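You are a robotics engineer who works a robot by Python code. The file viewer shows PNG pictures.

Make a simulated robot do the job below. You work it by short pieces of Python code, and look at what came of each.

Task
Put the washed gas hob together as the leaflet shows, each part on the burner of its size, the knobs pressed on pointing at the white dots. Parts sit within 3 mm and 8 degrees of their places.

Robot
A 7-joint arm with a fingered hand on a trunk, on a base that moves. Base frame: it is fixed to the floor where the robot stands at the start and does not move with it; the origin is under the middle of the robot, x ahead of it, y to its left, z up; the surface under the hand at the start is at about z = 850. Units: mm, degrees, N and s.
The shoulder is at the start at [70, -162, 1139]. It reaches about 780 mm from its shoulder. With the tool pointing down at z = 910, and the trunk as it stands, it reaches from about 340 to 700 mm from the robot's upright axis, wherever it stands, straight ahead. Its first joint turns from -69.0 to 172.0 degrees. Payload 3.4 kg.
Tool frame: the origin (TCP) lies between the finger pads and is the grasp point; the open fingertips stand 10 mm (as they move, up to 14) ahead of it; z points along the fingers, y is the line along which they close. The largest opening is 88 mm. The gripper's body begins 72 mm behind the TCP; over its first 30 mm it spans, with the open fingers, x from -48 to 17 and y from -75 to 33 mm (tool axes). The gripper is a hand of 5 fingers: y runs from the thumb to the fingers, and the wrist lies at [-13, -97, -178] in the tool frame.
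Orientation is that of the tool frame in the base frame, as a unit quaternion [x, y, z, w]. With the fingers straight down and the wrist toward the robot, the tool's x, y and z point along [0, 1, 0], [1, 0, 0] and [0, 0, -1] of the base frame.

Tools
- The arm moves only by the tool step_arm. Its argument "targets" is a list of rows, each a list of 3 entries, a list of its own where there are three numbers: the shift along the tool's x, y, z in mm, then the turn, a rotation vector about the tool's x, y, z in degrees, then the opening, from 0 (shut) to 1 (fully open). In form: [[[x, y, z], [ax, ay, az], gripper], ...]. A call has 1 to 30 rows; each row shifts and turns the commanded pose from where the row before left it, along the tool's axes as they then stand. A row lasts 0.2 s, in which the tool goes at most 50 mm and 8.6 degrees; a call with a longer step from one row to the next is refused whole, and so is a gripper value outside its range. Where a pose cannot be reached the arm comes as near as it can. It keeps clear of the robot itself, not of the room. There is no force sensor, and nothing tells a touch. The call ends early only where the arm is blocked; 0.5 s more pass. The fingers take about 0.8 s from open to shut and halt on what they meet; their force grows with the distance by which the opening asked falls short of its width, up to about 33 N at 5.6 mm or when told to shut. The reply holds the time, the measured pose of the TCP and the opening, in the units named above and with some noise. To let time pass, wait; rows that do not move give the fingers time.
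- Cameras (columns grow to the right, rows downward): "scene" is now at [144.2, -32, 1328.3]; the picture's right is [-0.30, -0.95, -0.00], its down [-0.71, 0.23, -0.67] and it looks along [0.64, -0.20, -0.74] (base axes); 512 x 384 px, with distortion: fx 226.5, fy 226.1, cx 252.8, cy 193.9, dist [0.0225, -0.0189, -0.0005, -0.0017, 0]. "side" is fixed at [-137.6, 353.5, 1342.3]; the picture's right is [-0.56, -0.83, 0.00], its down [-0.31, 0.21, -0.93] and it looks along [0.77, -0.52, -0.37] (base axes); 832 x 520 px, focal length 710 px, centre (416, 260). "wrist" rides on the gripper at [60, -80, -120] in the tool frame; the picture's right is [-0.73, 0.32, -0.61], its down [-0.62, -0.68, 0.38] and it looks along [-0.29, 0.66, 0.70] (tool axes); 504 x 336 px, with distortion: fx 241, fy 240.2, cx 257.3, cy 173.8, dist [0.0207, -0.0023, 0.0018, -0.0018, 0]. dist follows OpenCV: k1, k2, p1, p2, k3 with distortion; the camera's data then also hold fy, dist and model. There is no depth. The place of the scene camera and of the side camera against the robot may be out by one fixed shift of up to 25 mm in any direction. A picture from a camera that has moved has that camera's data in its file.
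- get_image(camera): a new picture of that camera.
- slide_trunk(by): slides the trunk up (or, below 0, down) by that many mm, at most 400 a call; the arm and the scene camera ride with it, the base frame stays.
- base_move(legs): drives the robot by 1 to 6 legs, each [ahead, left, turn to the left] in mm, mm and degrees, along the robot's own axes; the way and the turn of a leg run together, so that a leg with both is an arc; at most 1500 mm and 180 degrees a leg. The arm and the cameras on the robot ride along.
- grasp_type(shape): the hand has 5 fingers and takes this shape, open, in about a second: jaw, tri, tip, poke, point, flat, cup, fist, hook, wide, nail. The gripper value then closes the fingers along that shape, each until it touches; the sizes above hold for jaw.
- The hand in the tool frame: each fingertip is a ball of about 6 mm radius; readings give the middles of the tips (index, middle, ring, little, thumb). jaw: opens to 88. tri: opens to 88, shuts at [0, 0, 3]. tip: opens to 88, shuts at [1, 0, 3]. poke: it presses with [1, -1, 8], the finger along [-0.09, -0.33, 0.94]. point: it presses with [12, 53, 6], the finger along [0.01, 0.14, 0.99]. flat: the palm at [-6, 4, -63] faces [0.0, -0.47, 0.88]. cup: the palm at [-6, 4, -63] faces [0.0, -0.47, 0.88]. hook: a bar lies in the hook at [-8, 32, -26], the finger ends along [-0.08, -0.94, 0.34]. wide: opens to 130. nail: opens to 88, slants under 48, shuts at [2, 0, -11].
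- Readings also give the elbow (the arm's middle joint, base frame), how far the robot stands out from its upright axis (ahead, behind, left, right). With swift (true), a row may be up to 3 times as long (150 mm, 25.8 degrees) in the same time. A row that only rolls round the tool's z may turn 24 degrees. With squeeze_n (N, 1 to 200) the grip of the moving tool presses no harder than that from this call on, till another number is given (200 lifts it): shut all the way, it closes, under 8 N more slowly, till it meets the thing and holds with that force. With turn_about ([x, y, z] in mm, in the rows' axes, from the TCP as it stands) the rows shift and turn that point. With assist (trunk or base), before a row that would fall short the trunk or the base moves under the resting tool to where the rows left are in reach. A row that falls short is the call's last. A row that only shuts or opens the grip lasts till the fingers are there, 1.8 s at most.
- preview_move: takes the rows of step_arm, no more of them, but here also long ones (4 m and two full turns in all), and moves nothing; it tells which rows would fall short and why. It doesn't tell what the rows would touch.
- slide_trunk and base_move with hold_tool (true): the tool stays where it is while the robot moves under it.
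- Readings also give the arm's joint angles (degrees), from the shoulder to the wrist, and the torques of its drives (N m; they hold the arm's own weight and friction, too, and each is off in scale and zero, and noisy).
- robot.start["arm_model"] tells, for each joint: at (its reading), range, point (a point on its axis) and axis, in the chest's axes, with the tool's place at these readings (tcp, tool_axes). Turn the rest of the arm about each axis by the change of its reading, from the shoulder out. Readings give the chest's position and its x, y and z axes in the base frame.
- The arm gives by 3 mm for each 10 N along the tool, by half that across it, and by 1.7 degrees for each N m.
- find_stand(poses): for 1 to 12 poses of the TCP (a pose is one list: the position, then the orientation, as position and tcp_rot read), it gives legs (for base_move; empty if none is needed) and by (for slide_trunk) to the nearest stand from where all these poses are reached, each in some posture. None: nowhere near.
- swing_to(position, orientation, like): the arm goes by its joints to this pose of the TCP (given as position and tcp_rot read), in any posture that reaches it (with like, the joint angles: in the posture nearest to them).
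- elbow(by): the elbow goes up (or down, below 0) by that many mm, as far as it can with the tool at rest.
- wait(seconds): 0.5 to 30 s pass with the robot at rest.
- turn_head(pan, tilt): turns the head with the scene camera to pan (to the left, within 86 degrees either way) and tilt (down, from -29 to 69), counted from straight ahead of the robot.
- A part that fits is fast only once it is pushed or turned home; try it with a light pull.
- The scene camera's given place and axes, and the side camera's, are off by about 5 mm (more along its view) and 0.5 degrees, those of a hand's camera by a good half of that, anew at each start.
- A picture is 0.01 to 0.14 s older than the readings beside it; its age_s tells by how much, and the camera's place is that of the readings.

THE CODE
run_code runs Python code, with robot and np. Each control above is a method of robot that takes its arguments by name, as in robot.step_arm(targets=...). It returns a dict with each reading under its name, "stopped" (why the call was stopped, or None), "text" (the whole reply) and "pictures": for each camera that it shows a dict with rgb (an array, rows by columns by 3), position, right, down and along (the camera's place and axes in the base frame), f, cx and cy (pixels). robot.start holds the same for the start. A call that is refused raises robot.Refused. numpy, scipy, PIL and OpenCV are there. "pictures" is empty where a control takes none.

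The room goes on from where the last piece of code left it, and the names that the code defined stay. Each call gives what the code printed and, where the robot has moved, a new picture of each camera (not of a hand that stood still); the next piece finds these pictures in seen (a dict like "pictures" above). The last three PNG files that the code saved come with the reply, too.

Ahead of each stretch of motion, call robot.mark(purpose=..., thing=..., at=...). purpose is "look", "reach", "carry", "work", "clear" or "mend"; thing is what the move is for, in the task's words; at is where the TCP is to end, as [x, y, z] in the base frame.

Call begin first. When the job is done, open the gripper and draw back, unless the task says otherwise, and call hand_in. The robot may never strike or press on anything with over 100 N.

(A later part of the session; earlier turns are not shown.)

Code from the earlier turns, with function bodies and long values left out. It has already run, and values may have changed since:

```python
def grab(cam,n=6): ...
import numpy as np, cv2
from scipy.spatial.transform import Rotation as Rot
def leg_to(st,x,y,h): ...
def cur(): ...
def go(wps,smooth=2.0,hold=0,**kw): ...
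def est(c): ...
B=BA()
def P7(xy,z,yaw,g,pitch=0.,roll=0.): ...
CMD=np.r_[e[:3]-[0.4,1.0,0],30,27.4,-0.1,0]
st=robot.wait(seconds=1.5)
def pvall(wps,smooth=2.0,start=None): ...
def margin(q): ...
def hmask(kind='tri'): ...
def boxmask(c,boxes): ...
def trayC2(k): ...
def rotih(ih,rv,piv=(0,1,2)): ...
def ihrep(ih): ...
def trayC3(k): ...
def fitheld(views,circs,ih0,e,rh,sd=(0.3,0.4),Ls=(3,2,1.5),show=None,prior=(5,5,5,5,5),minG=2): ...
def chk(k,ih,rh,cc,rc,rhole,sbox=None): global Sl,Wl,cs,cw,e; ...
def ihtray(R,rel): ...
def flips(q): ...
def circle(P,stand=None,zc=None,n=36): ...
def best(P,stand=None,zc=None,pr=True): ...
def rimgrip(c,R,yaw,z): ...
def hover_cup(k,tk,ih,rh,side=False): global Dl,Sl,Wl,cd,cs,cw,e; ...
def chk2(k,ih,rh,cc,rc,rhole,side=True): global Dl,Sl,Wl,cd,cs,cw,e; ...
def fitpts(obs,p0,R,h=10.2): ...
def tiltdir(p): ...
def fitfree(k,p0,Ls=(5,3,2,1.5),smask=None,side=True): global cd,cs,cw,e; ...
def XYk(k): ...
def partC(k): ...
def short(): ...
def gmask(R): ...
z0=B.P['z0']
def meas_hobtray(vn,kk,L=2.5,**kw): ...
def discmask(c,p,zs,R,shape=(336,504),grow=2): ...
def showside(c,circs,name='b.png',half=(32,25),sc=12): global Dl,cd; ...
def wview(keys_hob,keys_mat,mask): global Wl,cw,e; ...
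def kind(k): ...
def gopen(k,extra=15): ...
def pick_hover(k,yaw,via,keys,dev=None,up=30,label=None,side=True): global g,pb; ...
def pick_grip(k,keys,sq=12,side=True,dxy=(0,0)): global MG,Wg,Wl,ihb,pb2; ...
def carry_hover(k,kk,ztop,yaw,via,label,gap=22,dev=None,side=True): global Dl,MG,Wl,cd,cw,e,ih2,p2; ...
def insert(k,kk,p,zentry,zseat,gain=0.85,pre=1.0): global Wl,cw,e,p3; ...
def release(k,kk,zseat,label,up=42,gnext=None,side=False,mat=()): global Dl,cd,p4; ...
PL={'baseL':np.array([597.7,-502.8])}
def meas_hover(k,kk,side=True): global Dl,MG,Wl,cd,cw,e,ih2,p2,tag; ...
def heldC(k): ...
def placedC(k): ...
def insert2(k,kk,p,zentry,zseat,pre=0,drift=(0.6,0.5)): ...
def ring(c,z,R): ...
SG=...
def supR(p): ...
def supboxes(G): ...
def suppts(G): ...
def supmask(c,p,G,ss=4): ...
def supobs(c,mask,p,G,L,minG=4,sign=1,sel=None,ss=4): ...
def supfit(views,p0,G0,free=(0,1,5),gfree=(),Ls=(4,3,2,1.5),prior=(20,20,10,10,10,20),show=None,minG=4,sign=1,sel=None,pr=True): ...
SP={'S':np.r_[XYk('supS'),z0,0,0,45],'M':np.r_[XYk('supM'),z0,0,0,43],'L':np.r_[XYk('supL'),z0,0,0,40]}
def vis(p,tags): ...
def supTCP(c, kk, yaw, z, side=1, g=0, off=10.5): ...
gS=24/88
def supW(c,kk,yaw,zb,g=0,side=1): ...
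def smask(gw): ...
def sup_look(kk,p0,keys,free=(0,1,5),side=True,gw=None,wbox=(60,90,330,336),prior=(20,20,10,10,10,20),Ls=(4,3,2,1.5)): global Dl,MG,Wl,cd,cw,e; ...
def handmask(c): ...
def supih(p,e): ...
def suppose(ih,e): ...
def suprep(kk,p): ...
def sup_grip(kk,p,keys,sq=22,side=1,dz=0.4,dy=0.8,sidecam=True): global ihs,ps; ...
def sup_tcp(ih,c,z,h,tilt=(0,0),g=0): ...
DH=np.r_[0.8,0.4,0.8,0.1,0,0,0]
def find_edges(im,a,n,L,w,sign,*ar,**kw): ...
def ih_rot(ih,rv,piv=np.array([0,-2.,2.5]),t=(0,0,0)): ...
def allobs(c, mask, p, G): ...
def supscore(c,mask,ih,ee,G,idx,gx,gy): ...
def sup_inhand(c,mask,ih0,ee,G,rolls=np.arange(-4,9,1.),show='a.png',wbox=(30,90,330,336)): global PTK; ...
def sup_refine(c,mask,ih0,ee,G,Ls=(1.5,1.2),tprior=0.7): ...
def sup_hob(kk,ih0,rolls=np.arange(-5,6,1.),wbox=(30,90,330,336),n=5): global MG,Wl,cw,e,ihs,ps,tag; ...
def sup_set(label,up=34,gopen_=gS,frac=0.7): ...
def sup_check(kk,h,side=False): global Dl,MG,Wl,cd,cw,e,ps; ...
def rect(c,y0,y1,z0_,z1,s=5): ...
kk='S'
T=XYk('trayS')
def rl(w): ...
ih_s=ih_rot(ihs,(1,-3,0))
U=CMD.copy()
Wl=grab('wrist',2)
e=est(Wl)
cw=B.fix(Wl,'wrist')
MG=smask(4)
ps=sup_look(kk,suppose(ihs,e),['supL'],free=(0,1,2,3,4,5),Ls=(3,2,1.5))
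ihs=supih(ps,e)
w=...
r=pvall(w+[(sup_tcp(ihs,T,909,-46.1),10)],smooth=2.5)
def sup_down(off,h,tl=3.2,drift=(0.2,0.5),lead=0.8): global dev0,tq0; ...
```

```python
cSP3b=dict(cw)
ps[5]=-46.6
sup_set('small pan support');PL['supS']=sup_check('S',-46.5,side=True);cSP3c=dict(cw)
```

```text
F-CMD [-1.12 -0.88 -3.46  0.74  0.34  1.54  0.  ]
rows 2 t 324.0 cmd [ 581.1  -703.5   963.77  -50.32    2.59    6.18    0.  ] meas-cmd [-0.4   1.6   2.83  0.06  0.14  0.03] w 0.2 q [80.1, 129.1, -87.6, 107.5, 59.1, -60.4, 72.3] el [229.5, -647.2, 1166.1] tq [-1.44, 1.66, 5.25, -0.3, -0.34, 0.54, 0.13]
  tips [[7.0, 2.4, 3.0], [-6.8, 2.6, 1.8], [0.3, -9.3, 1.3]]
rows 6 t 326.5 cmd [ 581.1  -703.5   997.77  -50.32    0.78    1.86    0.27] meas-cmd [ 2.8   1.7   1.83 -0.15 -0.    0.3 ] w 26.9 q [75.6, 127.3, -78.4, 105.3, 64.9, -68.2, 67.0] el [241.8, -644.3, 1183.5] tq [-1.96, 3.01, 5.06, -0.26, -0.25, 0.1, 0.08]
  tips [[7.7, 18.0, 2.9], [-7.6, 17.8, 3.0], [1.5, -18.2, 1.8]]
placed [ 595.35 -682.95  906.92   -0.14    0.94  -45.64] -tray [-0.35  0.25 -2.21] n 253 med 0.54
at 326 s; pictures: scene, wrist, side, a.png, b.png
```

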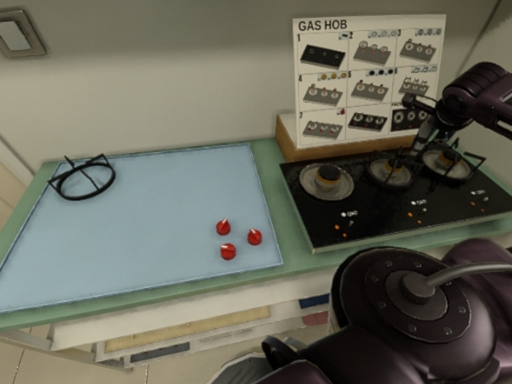

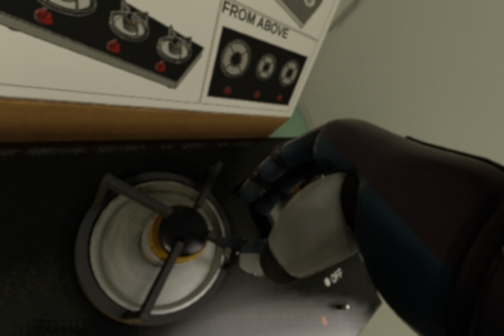

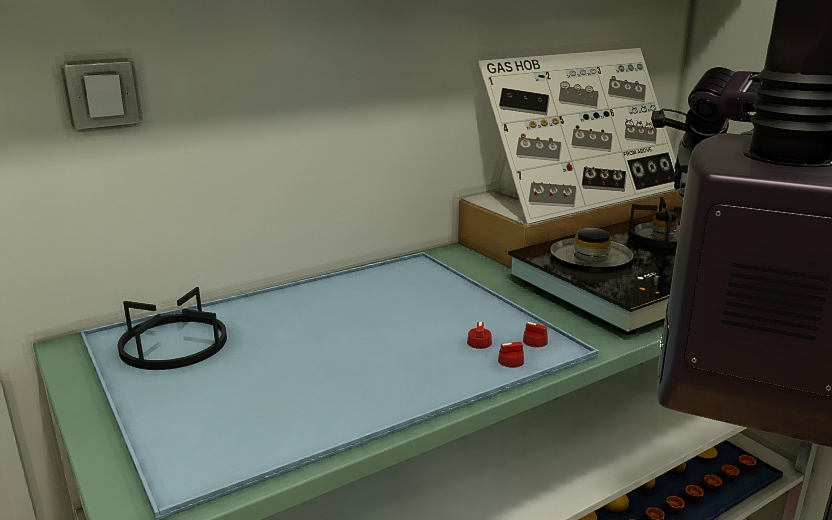

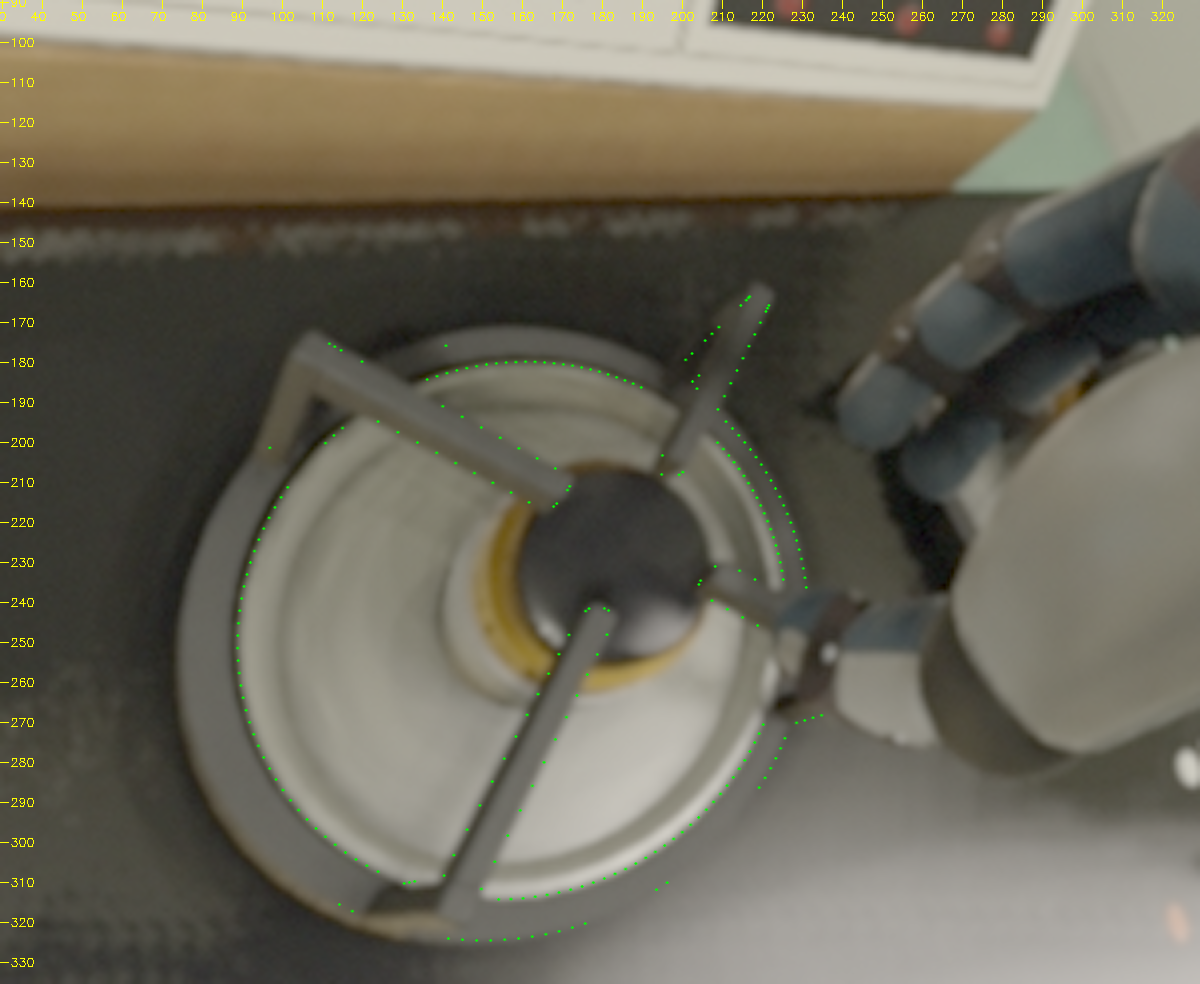

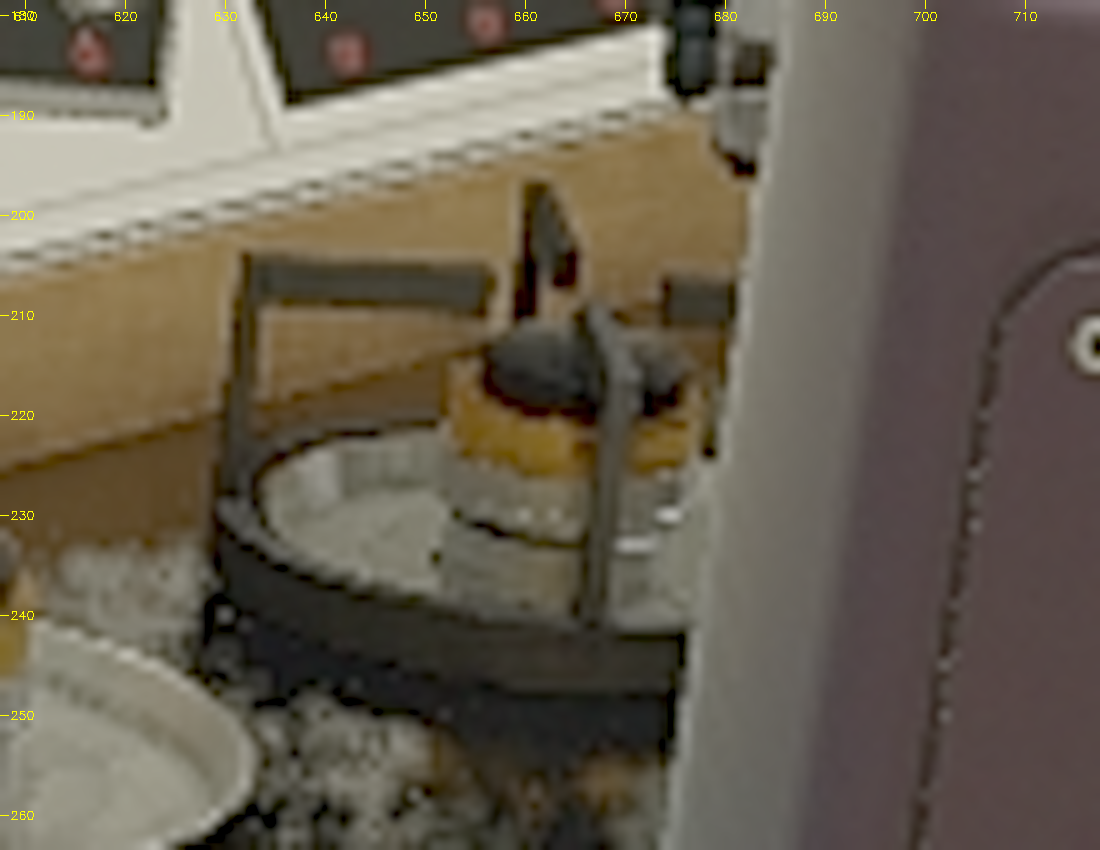

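```python
def fam(P,stand=None,zc=None,n=24):
    C=circle(P,stand,zc,n)
    if C is None:return -99,None
    D=C[(C[:,0]>45)&(C[:,2]<-30)&(C[:,4]>-20)&(C[:,10]>1000)]
    if not len(D):return -50,None
    i=D[:,7].argmax();return round(D[i,7]),D[i]
import time as _t;t0=_t.time()
TL=XYk('trayL')
poses=[supW(SP['L'],'L',39.6,z0),rl(supW(SP['L'],'L',39.6,z0+30)),rl(supW((640,-250),'L',42,950)),rl(supW(TL,'L',44,968)),rl(supW(TL,'L',44,909))]
for sd in [(108,-130,30),(115,-110,30),(115,-80,30),(120,-150,40),(130,-160,40),(120,-120,20)]:
    print(sd,[(m,None if d is None else int(d[3])) for m,d in (fam(P,sd,1137) for P in poses)])
print(_t.time()-t0)
```

```text
(108, -130, 30) [(13, 15), (25, 27), (22, 107), (11, 67), (16, 68)]
(115, -110, 30) [(37, 38), (38, 42), (31, 107), (7, 62), (12, 63)]
(115, -80, 30) [(38, 48), (40, 50), (27, 103), (0, 49), (5, 51)]
(120, -150, 40) [(35, 47), (38, 50), (30, 113), (11, 72), (13, 73)]
(130, -160, 40) [(34, 49), (37, 53), (27, 117), (12, 77), (14, 78)]
(120, -120, 20) [(-99, None), (-99, None), (19, 106), (4, 69), (13, 70)]
1.997018575668335
at 326 s; pictures: none, as the robot has not moved
```

```python
KN={'1':(XYk('knob1'),-40),'2':(XYk('knob2'),70),'3':(XYk('knob3'),20)};SPN={'1':(468,-503),'2':(465,-685),'3':(462,-857)}
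for sd,zc in [((120,-150,40),1137),((120,-150,40),1190),((125,-160,42),1190),((115,-110,30),1190)]:
    print(sd,zc)
    for P in poses+[rl(supW(TL,'L',-46,968)),rl(supW(TL,'L',-46,909))]:
        m,d=fam(P,sd,zc);print('  ',P[:4].round(),m,None if d is None else d[:7].round().astype(int).tolist())
yaws=np.arange(-90,121,15)
def table(sd,zc):
    print(sd,zc,'yaws',yaws.tolist());out={}
    for n,(c,a) in KN.items():
        out['k'+n]=[min(fam(P7(c,z,y,0),sd,zc,12)[0] for z in(870,905)) for y in yaws];print(' knob',n,out['k'+n])
    for n,c in SPN.items():
        out['s'+n]=[min(fam(P7(c,z,y,0),sd,zc,12)[0] for z in(925,960)) for y in yaws];print(' spin',n,out['s'+n])
    return out
t0=_t.time();tb=table((108,-231,30),1190);print(_t.time()-t0)
```

```text
(120, -150, 40) 1137
   [815. 112. 911.  40.] 35 [93, 31, -112, 47, 93, -41, 22]
   [815. 112. 941.  40.] 38 [95, 35, -109, 51, 97, -40, 20]
   [ 662. -275. 1005.   42.] 30 [60, 117, -66, 114, 112, -43, -6]
   [ 622. -526. 1023.   44.] 11 [60, 129, -83, 72, 153, -69, -70]
   [ 622. -526.  964.   44.] 13 [67, 126, -93, 74, 151, -63, -73]
   [ 575. -525. 1023.  -46.] 2 [83, 145, -78, 123, 65, -73, 72]
   [ 575. -525.  964.  -46.] 2 [57, 145, -91, 125, 54, -44, 97]
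(120, -150, 40) 1190
   [815. 112. 911.  40.] 39 [81, 29, -96, 42, 81, -42, 20]
   [815. 112. 941.  40.] 40 [82, 34, -92, 47, 84, -41, 19]
   [ 662. -275. 1005.   42.] 30 [50, 116, -70, 114, 113, -29, -11]
   [ 622. -526. 1023.   44.] 14 [68, 127, -92, 74, 150, -64, -72]
   [ 622. -526.  964.   44.] 15 [90, 126, -102, 72, 133, -66, -68]
   [ 575. -525. 1023.  -46.] 2 [88, 145, -89, 125, 55, -69, 75]
   [ 575. -525.  964.  -46.] 10 [45, 137, -99, 124, 32, -36, 124]
(125, -160, 42) 1190
   [815. 112. 911.  40.] 40 [82, 32, -98, 45, 79, -41, 23]
   [815. 112. 941.  40.] 40 [83, 37, -94, 50, 83, -41, 23]
   [ 662. -275. 1005.   42.] 27 [53, 119, -73, 117, 110, -28, -7]
   [ 622. -526. 1023.   44.] 13 [68, 130, -93, 77, 151, -63, -72]
   [ 622. -526.  964.   44.] 17 [88, 129, -102, 76, 135, -64, -68]
   [ 575. -525. 1023.  -46.] -1 [57, 148, -91, 127, 54, -45, 97]
   [ 575. -525.  964.  -46.] 6 [60, 141, -103, 126, 38, -43, 110]
(115, -110, 30) 1190
   [815. 112. 911.  40.] 30 [72, 15, -59, 32, 57, -51, 3]
   [815. 112. 941.  40.] 36 [85, 22, -102, 38, 100, -38, 7]
   [ 662. -275. 1005.   42.] 36 [54, 103, -65, 108, 109, -40, -12]
   [ 622. -526. 1023.   44.] 11 [63, 112, -82, 64, 147, -70, -73]
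   [ 622. -526.  964.   44.] 15 [79, 109, -100, 62, 145, -66, -76]
   [ 575. -525. 1023.  -46.] 15 [72, 132, -85, 119, 58, -57, 80]
   [ 575. -525.  964.  -46.] 19 [63, 128, -94, 118, 46, -46, 97]
(108, -231, 30) 1190 yaws [-90, -75, -60, -45, -30, -15, 0, 15, 30, 45, 60, 75, 90, 105, 120]
 knob 1 [0, -4, -7, -6, -10, -9, -1, 3, 1, -4, -12, 17, 0, 4, 27]
 knob 2 [1, 0, 0, -1, -6, -11, -15, -9, -9, -6, -11, -22, 8, -6, 1]
 knob 3 [-3, -5, -9, -13, -18, -14, -9, -8, -12, -15, -2, -10, -21, -20, -29]
 spin 1 [-38, -21, -15, -11, -10, -7, -2, 3, 6, 8, 11, 15, 15, 19, 10]
 spin 2 [0, 12, 9, 7, 1, 1, 4, 3, 6, 10, 11, 0, -4, -8, -13]
 spin 3 [21, 19, 18, 18, 13, 15, 16, -99, -99, -99, -99, -99, -99, -99, -99]
8.292109966278076
at 326 s; pictures: none, as the robot has not moved
```

```python
yaws=np.arange(-75,106,15)
def table(sd,zc):
    print(sd,zc,'yaws',yaws.tolist());out={}
    for n,(c,a) in KN.items():
        out['k'+n]=[min(fam(P7(c,z,y,0),sd,zc,30)[0] for z in(900,)) for y in yaws];print(' knob',n,out['k'+n])
    for n,c in SPN.items():
        out['s'+n]=[min(fam(P7(c,z,y,0),sd,zc,30)[0] for z in(950,)) for y in yaws];print(' spin',n,out['s'+n])
    return out
t0=_t.time()
for sd in [(30,-300,15),(0,-330,20),(-10,-300,30),(30,-380,30)]:tb=table(sd,1150)
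print(_t.time()-t0)
```

```text
(30, -300, 15) 1150 yaws [-75, -60, -45, -30, -15, 0, 15, 30, 45, 60, 75, 90, 105]
 knob 1 [-1, 4, 5, 9, 11, 13, 22, 27, 33, 39, 38, 39, 30]
 knob 2 [2, 5, 7, 7, 9, 11, 13, 18, 20, 24, 29, 35, 34]
 knob 3 [4, 2, 5, 5, 8, 8, 16, 17, 20, 25, 31, 37, 30]
 spin 1 [-10, -10, -8, -9, -1, 3, 6, 11, 17, 23, 20, -22, 4]
 spin 2 [-19, -5, 12, 19, 22, 27, 32, 34, 29, 18, 4, -8, -26]
 spin 3 [12, 29, 34, 34, 34, 36, 27, 14, -6, -99, -99, -99, -99]
(0, -330, 20) 1150 yaws [-75, -60, -45, -30, -15, 0, 15, 30, 45, 60, 75, 90, 105]
 knob 1 [-2, 2, 6, 7, 13, 14, 21, 29, 35, 38, 42, 38, 29]
 knob 2 [-1, 5, 4, 8, 7, 14, 15, 19, 26, 30, 35, 36, 33]
 knob 3 [2, 0, 6, 4, 10, 10, 16, 23, 26, 31, 37, 34, 29]
 spin 1 [-10, -10, -7, -9, -2, 4, 8, 13, 19, 25, 18, -22, 5]
 spin 2 [-21, -7, 10, 19, 22, 27, 31, 33, 31, 21, 11, -6, -15]
 spin 3 [9, 25, 32, 31, 31, 33, 29, 17, 3, -99, -99, -99, -99]
(-10, -300, 30) 1150 yaws [-75, -60, -45, -30, -15, 0, 15, 30, 45, 60, 75, 90, 105]
 knob 1 [-3, 1, 2, 5, 7, 13, 17, 28, 34, 38, 39, 37, 28]
 knob 2 [0, -2, 3, 2, 5, 4, 14, 17, 19, 23, 29, 35, 30]
 knob 3 [-3, 0, -3, 2, 0, 9, 13, 18, 21, 26, 32, 32, 25]
 spin 1 [-26, -31, -19, -5, 5, 7, 11, 16, 22, 29, 27, 16, 9]
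 spin 2 [2, 10, 21, 21, 18, 18, 19, 22, 26, 16, 6, -4, -15]
 spin 3 [27, 26, 24, 24, 25, 27, 19, -50, -99, -99, -99, -99, -99]
(30, -380, 30) 1150 yaws [-75, -60, -45, -30, -15, 0, 15, 30, 45, 60, 75, 90, 105]
 knob 1 [-3, 1, 2, 7, 7, 11, 17, 20, 28, 35, 39, 40, 35]
 knob 2 [-1, 3, 4, 4, 8, 7, 10, 18, 19, 22, 26, 32, 37]
 knob 3 [2, 0, 2, 4, 3, 6, 11, 14, 16, 20, 26, 32, 33]
 spin 1 [-13, -17, -16, -22, -17, -7, -4, 0, 5, 11, 17, 23, 21]
 spin 2 [-15, 0, 6, 6, 9, 13, 13, 15, 18, 22, 21, 11, 3]
 spin 3 [20, 17, 14, 13, 13, 14, 16, 20, 12, 3, -8, -21, -32]
22.709551572799683
at 326 s; pictures: none, as the robot has not moved
```

```python
for sd,zc in [((120,-150,40),1137),((122,-135,35),1137),((125,-165,42),1137),((125,-130,30),1137),((128,-180,45),1137),((128,-150,35),1137)]:
    print(sd,zc,[(m,None if d is None else d[:7].round().astype(int).tolist()) for m,d in (fam(P,sd,zc,48) for P in (poses[0],poses[3],poses[4]))])
print(st['stands out'],st['chest position'],st['robot x, y, heading'])
```

```text
(120, -150, 40) 1137 [(36, [90, 32, -104, 47, 86, -45, 22]), (11, [60, 129, -83, 72, 153, -69, -70]), (15, [74, 127, -92, 74, 144, -66, -69])]
(122, -135, 35) 1137 [(37, [92, 25, -110, 45, 93, -42, 19]), (11, [58, 123, -78, 71, 151, -70, -69]), (15, [66, 121, -89, 72, 149, -65, -72])]
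(125, -165, 42) 1137 [(37, [90, 33, -105, 48, 85, -44, 24]), (12, [67, 132, -83, 77, 146, -69, -64]), (16, [73, 131, -93, 78, 144, -63, -68])]
(125, -130, 30) 1137 [(36, [90, 17, -106, 38, 94, -44, 14]), (12, [53, 119, -71, 72, 150, -69, -67]), (17, [64, 116, -84, 73, 147, -64, -70])]
(128, -180, 45) 1137 [(37, [91, 35, -106, 50, 85, -44, 27]), (10, [74, 136, -83, 80, 139, -71, -59]), (12, [72, 135, -95, 82, 146, -61, -69])]
(128, -150, 35) 1137 [(38, [91, 23, -109, 43, 92, -43, 20]), (14, [58, 126, -78, 77, 150, -67, -67]), (16, [74, 123, -90, 78, 141, -65, -65])]
[261.0, 261.0, 261.0, 695.0] [106.4, -235.6, 1136.1] [108.1, -231.3, 29.8]
at 326 s; pictures: none, as the robot has not moved
```

```python
kk='L';T=XYk('trayL')
robot.mark(purpose='reach',thing='large pan support',at=list(supW(SP['L'],kk,39.6,z0)[:3]))
w=[(P7((588,-600),1004,-20,gS),40),(P7((612,-400),996,20,gS),48),(P7((670,-190),975,33,gS),48)]
r=pvall(w)
def rebase(s0,s1,zs=0):
    global CMD
    a=s0['robot x, y, heading'];b=s1['robot x, y, heading'];d=b[2]-a[2];Rz=Rot.from_euler('z',d,degrees=True).as_matrix()[:2,:2]
    CMD=CMD.copy();CMD[:2]=Rz@(CMD[:2]-a[:2])+b[:2];CMD[3]+=d;CMD[2]+=zs
if 'every row' in r['text']:
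    go(w,smooth=2.0);print(short())
    s0=st;leg=leg_to(st,118,-148,35);print(leg)
    st=robot.base_move(legs=[leg]);print(st['text']);rebase(s0,st);STAND=tuple(st['robot x, y, heading'])
    Wl=grab('wrist',2);e=est(Wl);print('CMD',CMD,'e-CMD',e-CMD[:6],'cur',cur()-CMD[:6])
```

```text
16 rows; k 1 | every row is in reach
fingertips at the last pose, as now bent (base frame): [[681.0, -172.0, 974.0], [689.0, -184.0, 974.0], [676.0, -209.0, 1024.0], [681.0, -218.0, 1029.0], [654.0, -198.0, 975.0]]
rows 16 t 330.9 cmd [ 670.   -190.    975.     33.      0.      0.      0.27] meas-cmd [ 0.9   1.7   1.2  -0.13 -0.16  0.05] w 26.9 q [78.7, 65.4, -71.9, 114.3, 62.4, -73.0, 47.1] el [514.7, -496.6, 1114.9] tq [9.99, 1.37, 5.03, 0.5, -0.13, 0.18, 0.03]
  tips [[7.7, 18.0, 2.9], [-7.6, 17.8, 3.0], [1.5, -18.2, 1.8]]
[]
[53.01141024863314, 65.05015398750974, 5.199999999999999]
time: 332.4
position: [672.2, -53.2, 976.6]
tcp_rot: [0.436, 0.9, -0.001, -0.001]
gripper_width: 26.9
shape: tri
fingertips: [[7.7, 18.0, 2.9], [-7.6, 17.8, 3.0], [-21.2, -5.9, -47.0], [-31.1, -6.6, -51.7], [1.5, -18.2, 1.8]]
joint angles: [78.7, 65.4, -71.9, 114.3, 62.5, -73.0, 47.0]
joint torques: [9.73, 1.54, 4.74, 0.22, -0.17, 0.36, 0.03]
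elbow: [544.2, -375.1, 1115.2]
trunk travel left (down, up): [-623.0, 317.0]
robot x, y, heading: [113.9, -153.0, 34.9]
stands out: [563.0, 261.0, 261.0, 502.0]
chest position: [116.9, -152.1, 1136.5]
chest axes: [[0.8175, 0.576, -0.0011], [-0.576, 0.8175, 0.0014], [0.0017, -0.0005, 1.0]]
head pan, tilt: [-42.0, 48.0]
CMD [669.9  -61.91 975.    38.1    0.     0.     0.27] e-CMD [ 3.48  6.4   1.93  0.01 -0.18 -0.08] cur [ 2.3   8.71  1.6   0.2  -0.15  0.05]
at 332 s; pictures: scene, wrist, side
```

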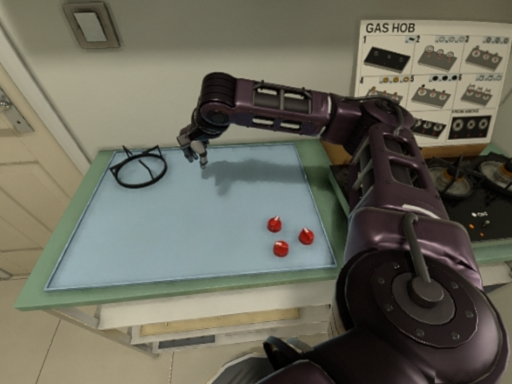

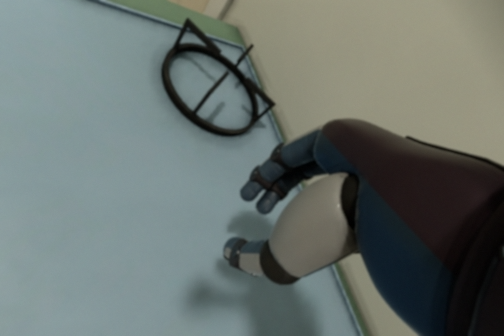

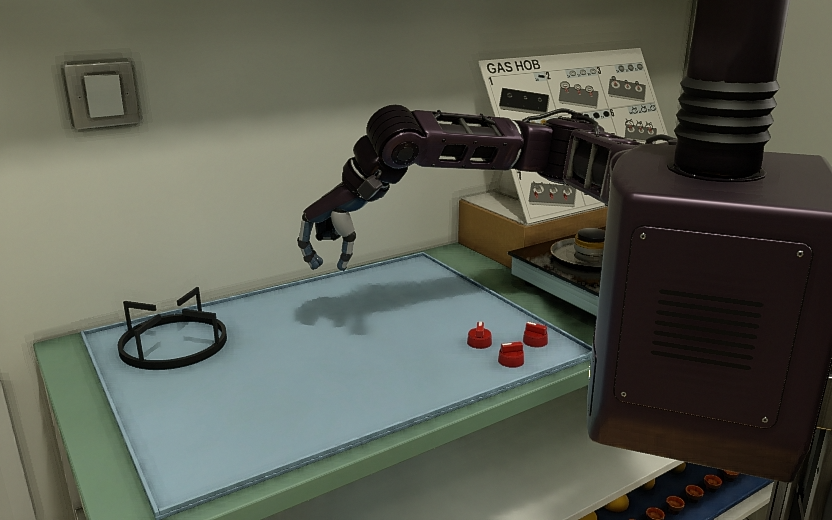

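```python
cw=B.fix(Wl,'wrist');pp,_=supfit([(cw,None,.4)],SP['L'],SG['L'],free=(0,1,5),Ls=(6,4,3,2,1.5));print('cam error',pp-SP['L'])
CMD[:3]=(e[:3]+cur()[:3])/2-[0.8,0.9,1.3]
H=supW(SP['L'],kk,39.6,z0+26,gS)-np.r_[0.6,0.8,0.5,0,0,0,0]
app=[(H+[-22,-22,14,0,0,0,0],48),(H,24)]
car=[(supW(SP['L'],kk,39.6,z0,gS),15),(supW(SP['L'],kk,39.6,z0+30),20),(rl(supW((690,-60),kk,41,925)),40),(rl(supW((610,-340),kk,43,966)),40),(rl(supW((598,-470),kk,44,968)),40),(rl(supW(T,kk,44,962)),30),(rl(supW(T,kk,44,909)),15)]
r=pvall(app+car)
```

```text
supfit [795.08 137.03 855.95   0.     0.    39.51] G  n 546 med 0.45 sd [0.11 0.1  0.08]
cam error [ 1.29 -0.05  0.    0.    0.   -0.1 ]
32 rows; k 2 | every row is in reach
fingertips at the last pose, as now bent (base frame): [[630.0, -507.0, 965.0], [640.0, -518.0, 963.0], [635.0, -550.0, 1010.0], [642.0, -559.0, 1014.0], [608.0, -538.0, 963.0]]
at 332 s; pictures: scene, wrist, side
```

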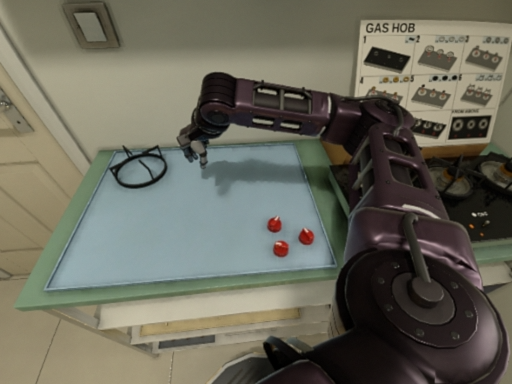

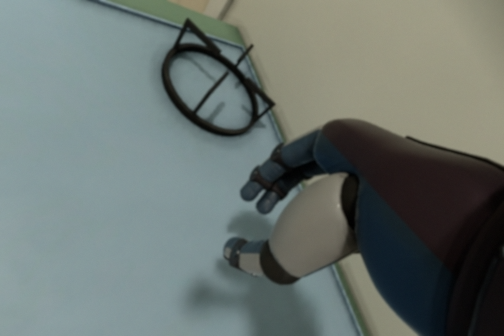

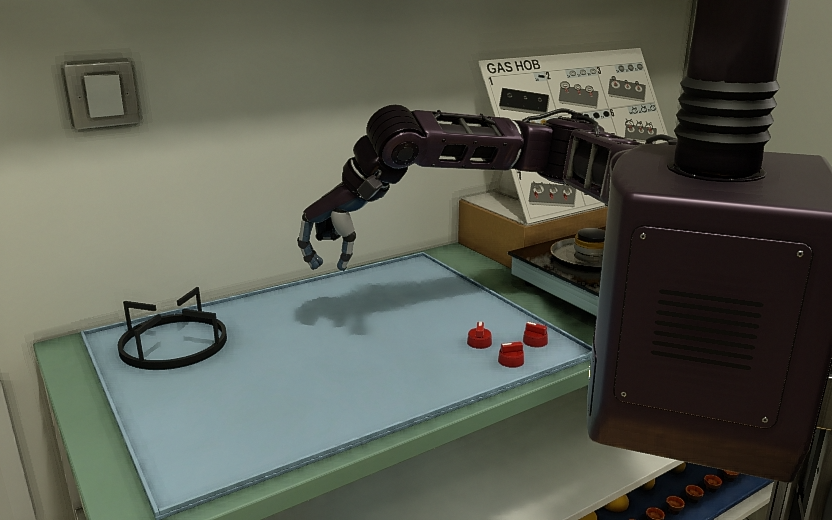

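```python
go(app,smooth=2.0);print(short())
ps=sup_look('L',SP['L'],['supL'],wbox=(40,90,320,336))
```

```text
rows 8 t 334.3 cmd [814.29 110.78 936.15  39.6    0.     0.     0.27] meas-cmd [ 0.61  0.62  0.95  0.19 -0.1   0.21] w 26.9 q [82.5, 20.2, -71.1, 35.4, 66.3, -57.2, 10.8] el [554.0, -138.3, 1108.5] tq [15.69, 0.25, 2.3, 1.66, -0.03, 0.48, 0.08]
  tips [[7.7, 18.0, 2.9], [-7.6, 17.8, 3.0], [1.5, -18.2, 1.8]]
[]
W101 pose [815.84 110.21 936.36  39.73  -0.28   0.15] dev [ 1.55 -0.57  0.21  0.13 -0.28  0.15] raw dev [ 1.8  -1.22  0.56  0.11 -0.27  0.11]
supfit [794.21 137.12 855.95   0.     0.    39.63] G  n 759 med 0.66 sd [0.05 0.05 0.07]
ring in tool [34.3  1.  80.5] rel pitch -0.3 rel roll 0.1 rel yaw -0.1
tips in part frame [[17.5, -26.8, 77.4], [17.3, -42.1, 77.3], [-18.7, -33.0, 78.7]]
at 334 s; pictures: scene, wrist, side, a.png, b.png
```

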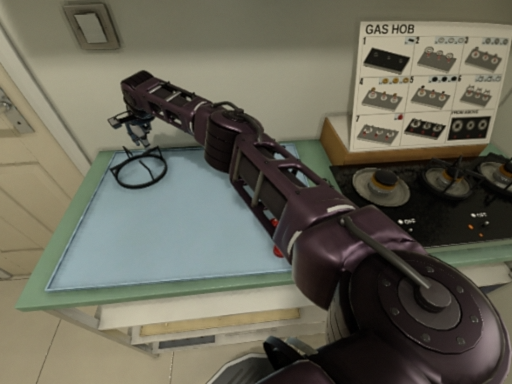

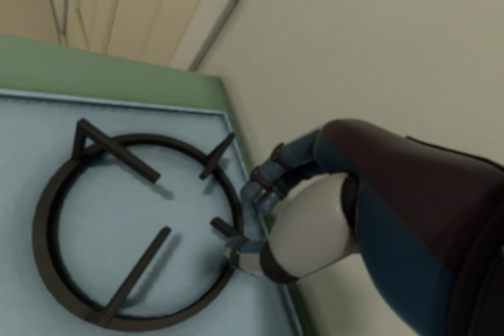

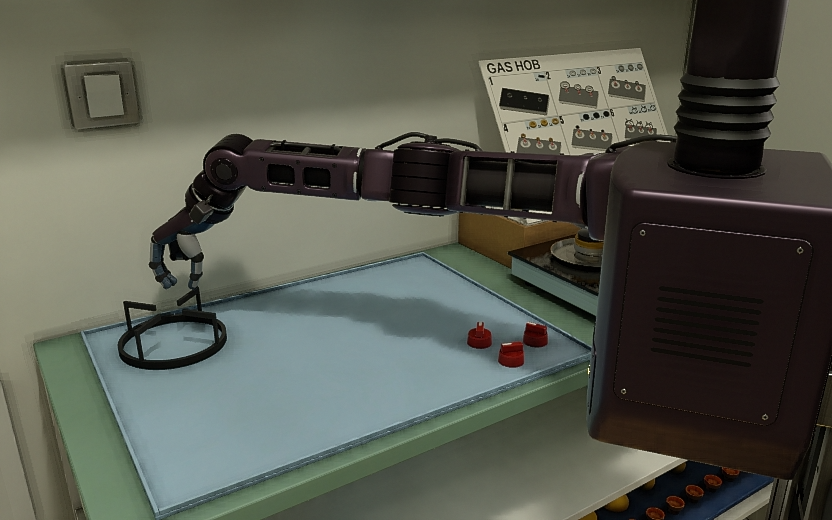

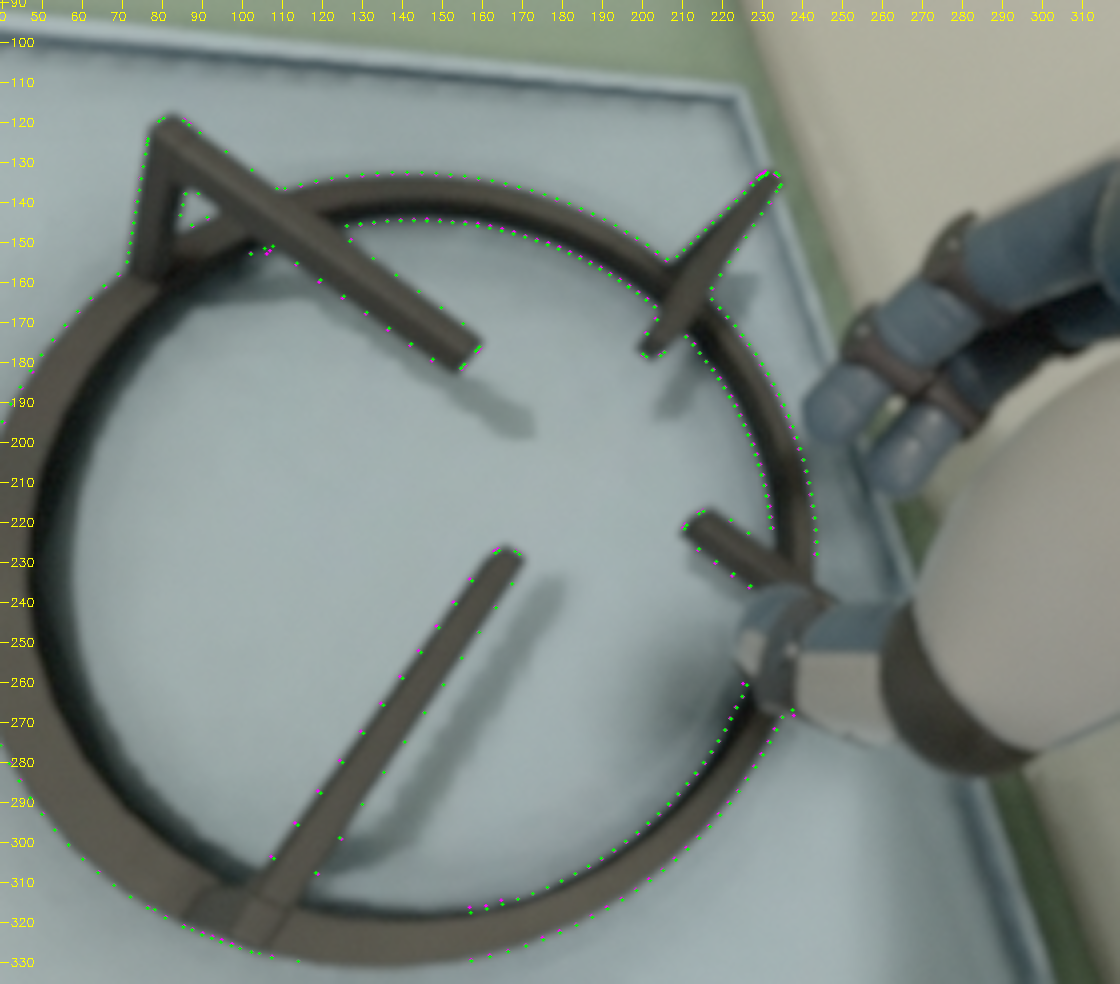

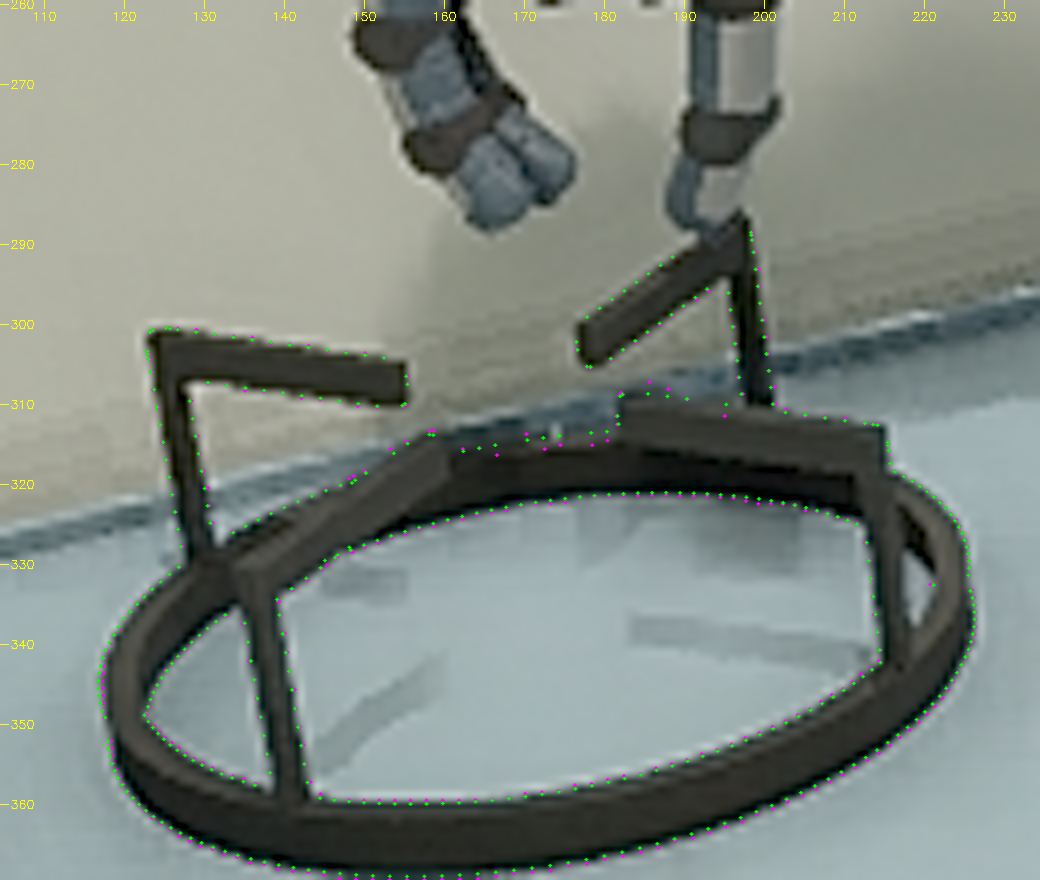

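```python
sup_grip('L',ps,[],sq=27,dz=-0.5,dy=1.8)
```

```text
rows 6 t 337.9 cmd [815.16 113.35 909.93  39.51   0.28  -0.15   0.  ] meas-cmd [ 1.44  0.15  0.37 -0.07 -0.29 -0.11] w 0.0 q [79.9, 19.0, -71.0, 33.4, 65.1, -53.8, 10.4] el [550.0, -134.1, 1095.4] tq [17.25, 0.15, 2.72, 1.94, 0.06, 0.52, 0.12]
  tips [[8.1, 3.3, 3.0], [-7.3, 2.4, 2.8], [0.4, -7.7, 1.7]]
W102 pose [817.36 111.64 909.81  39.67   0.07  -0.21] dev [ 2.2  -1.7  -0.12  0.17 -0.21 -0.06] raw dev [ 2.2  -1.7  -0.12  0.17 -0.21 -0.06]
supfit [794.28 136.32 855.85  -0.12   0.01  38.77] G  n 710 med 0.72 sd [0.05 0.06 0.09 0.09 0.07 0.06]
ring in tool [33.9 -2.1 53.8] rel pitch 0.2 rel roll -0.1 rel yaw -0.9
tips in part frame [[5.6, -25.6, 50.9], [5.0, -41.0, 51.1], [-5.2, -33.5, 52.2]]
at 338 s; pictures: scene, wrist, side, a.png, b.png
```

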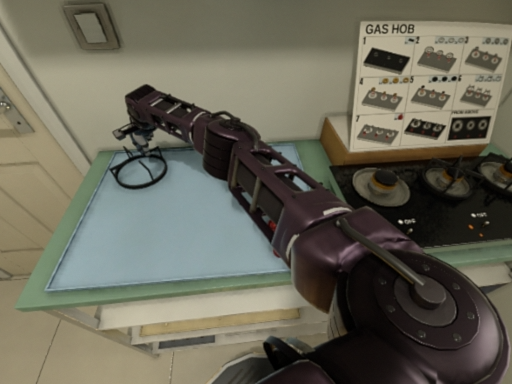

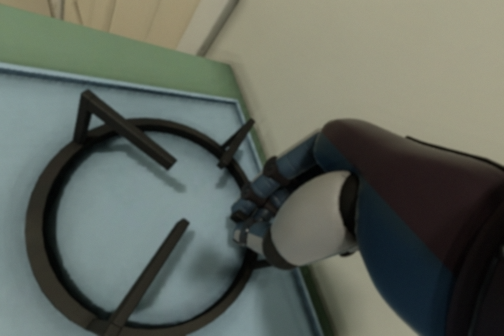

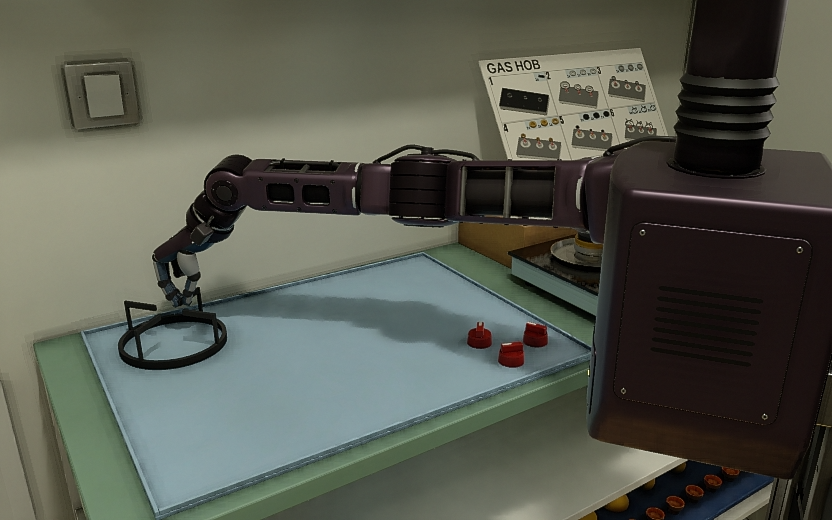

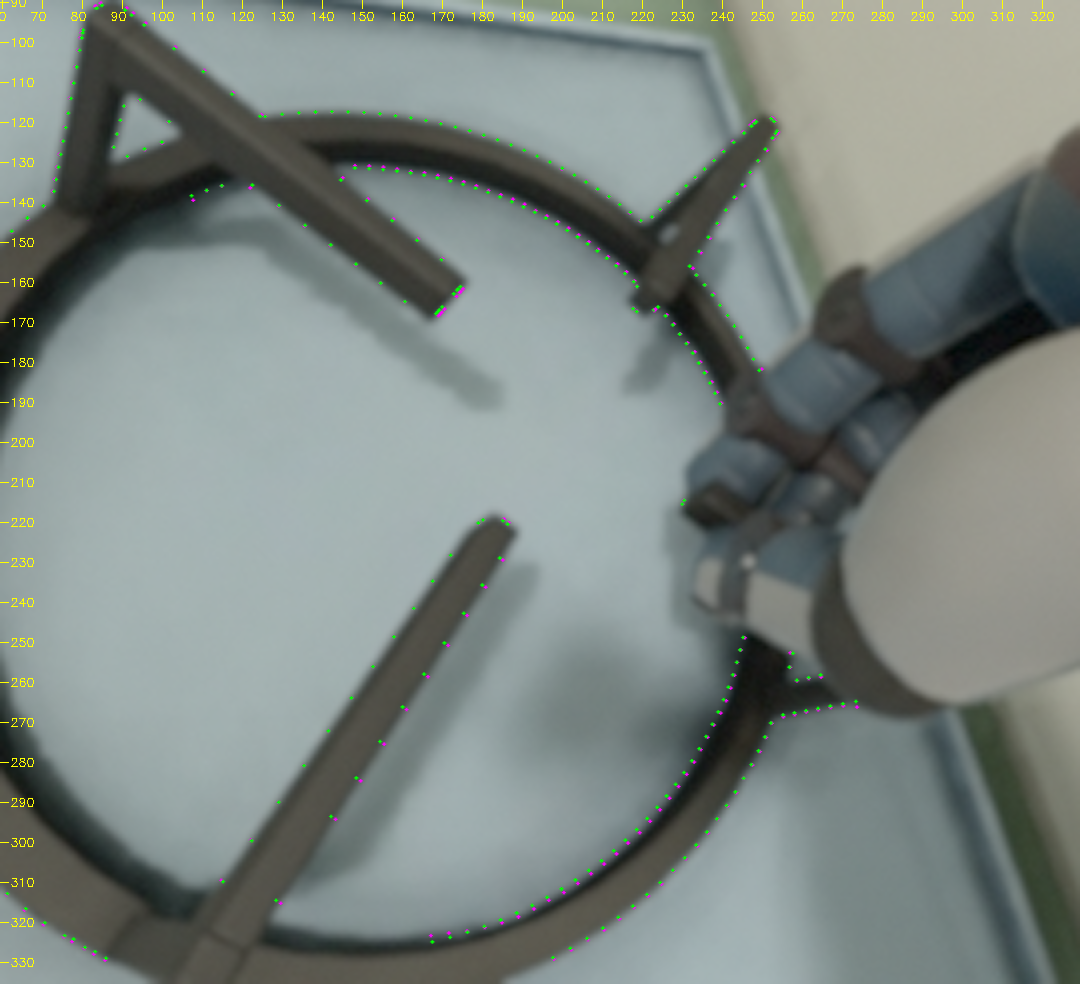

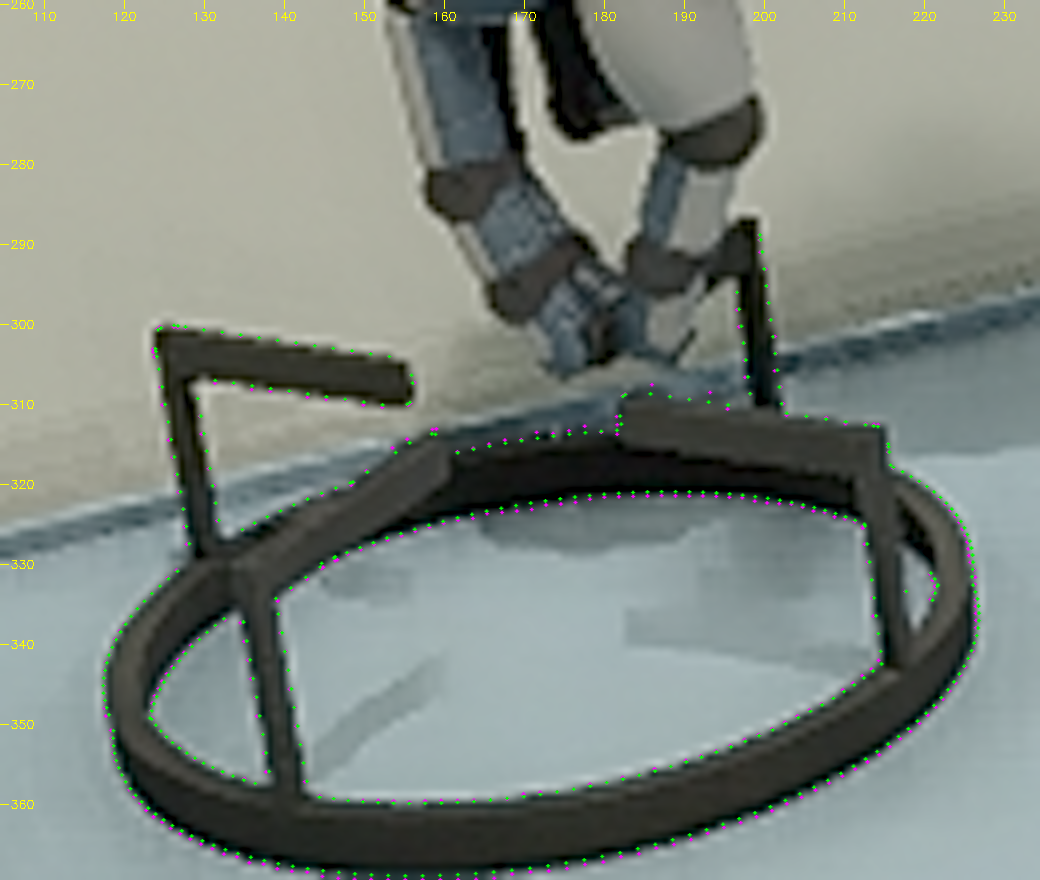

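```python
robot.mark(purpose='carry',thing='large pan support',at=list(supW(T,kk,44,909)[:3]))
ih_s=ih_rot(ihs,(2,-5,0))
U=CMD.copy();U[2]+=30;U[0]-=4;U[1]-=3
go([(U,12),(sup_tcp(ih_s,(715,-30),905,41),27)],smooth=2.0)
Wl=grab('wrist',2);e=est(Wl);cw=B.fix(Wl,'wrist');MG=smask(4)
ihs=sup_inhand(cw,MG,ih_s,e,SG[kk],rolls=np.arange(-10,5,1.),show=None)
ps=sup_look(kk,suppose(ihs,e),[],free=(0,1,2,3,4,5),Ls=(3,2,1.5),wbox=(30,90,320,336));ihs=supih(ps,e)
```

```text
rows 12 t 340.9 cmd [739.11 -54.1  958.97  42.     2.16   4.88   0.  ] meas-cmd [ 0.49  1.1   3.33 -0.03 -0.3  -0.03] w 0.0 q [75.0, 63.1, -69.1, 95.5, 70.8, -60.9, 28.2] el [548.3, -364.8, 1104.4] tq [12.12, 1.09, 5.76, 0.55, 0.06, 0.6, 0.07]
  tips [[8.6, 3.2, 3.2], [-8.0, 2.7, 2.4], [0.4, -7.7, 1.7]]
coarse [[0.085, 1.0, -5.0, 0.0], [0.084, 2.0, -5.0, 0.0], [0.084, 2.0, -5.0, 1.0]]
fine [ 1.06 -4.81  0.47 -0.44 -0.27 -0.09] 0.08632355717984912
W103 pose [739.99 -54.13 961.68  41.95   1.9    4.82] dev [ 0.89 -0.03  2.72 -0.06 -0.26 -0.05] raw dev [ 0.89 -0.03  2.72 -0.06 -0.26 -0.05]
supfit [717.87 -34.62 905.44  -4.58  -2.14  40.83] G  n 789 med 0.85 sd [0.05 0.06 0.08 0.08 0.07 0.07]
ring in tool [24.5 -5.3 58.4] rel pitch 3.4 rel roll 9.7 rel yaw -1.1
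tips in part frame [[5.8, -24.8, 52.1], [5.7, -41.3, 50.1], [-4.9, -33.3, 51.6]]
at 341 s; pictures: scene, wrist, side, a.png, b.png
```

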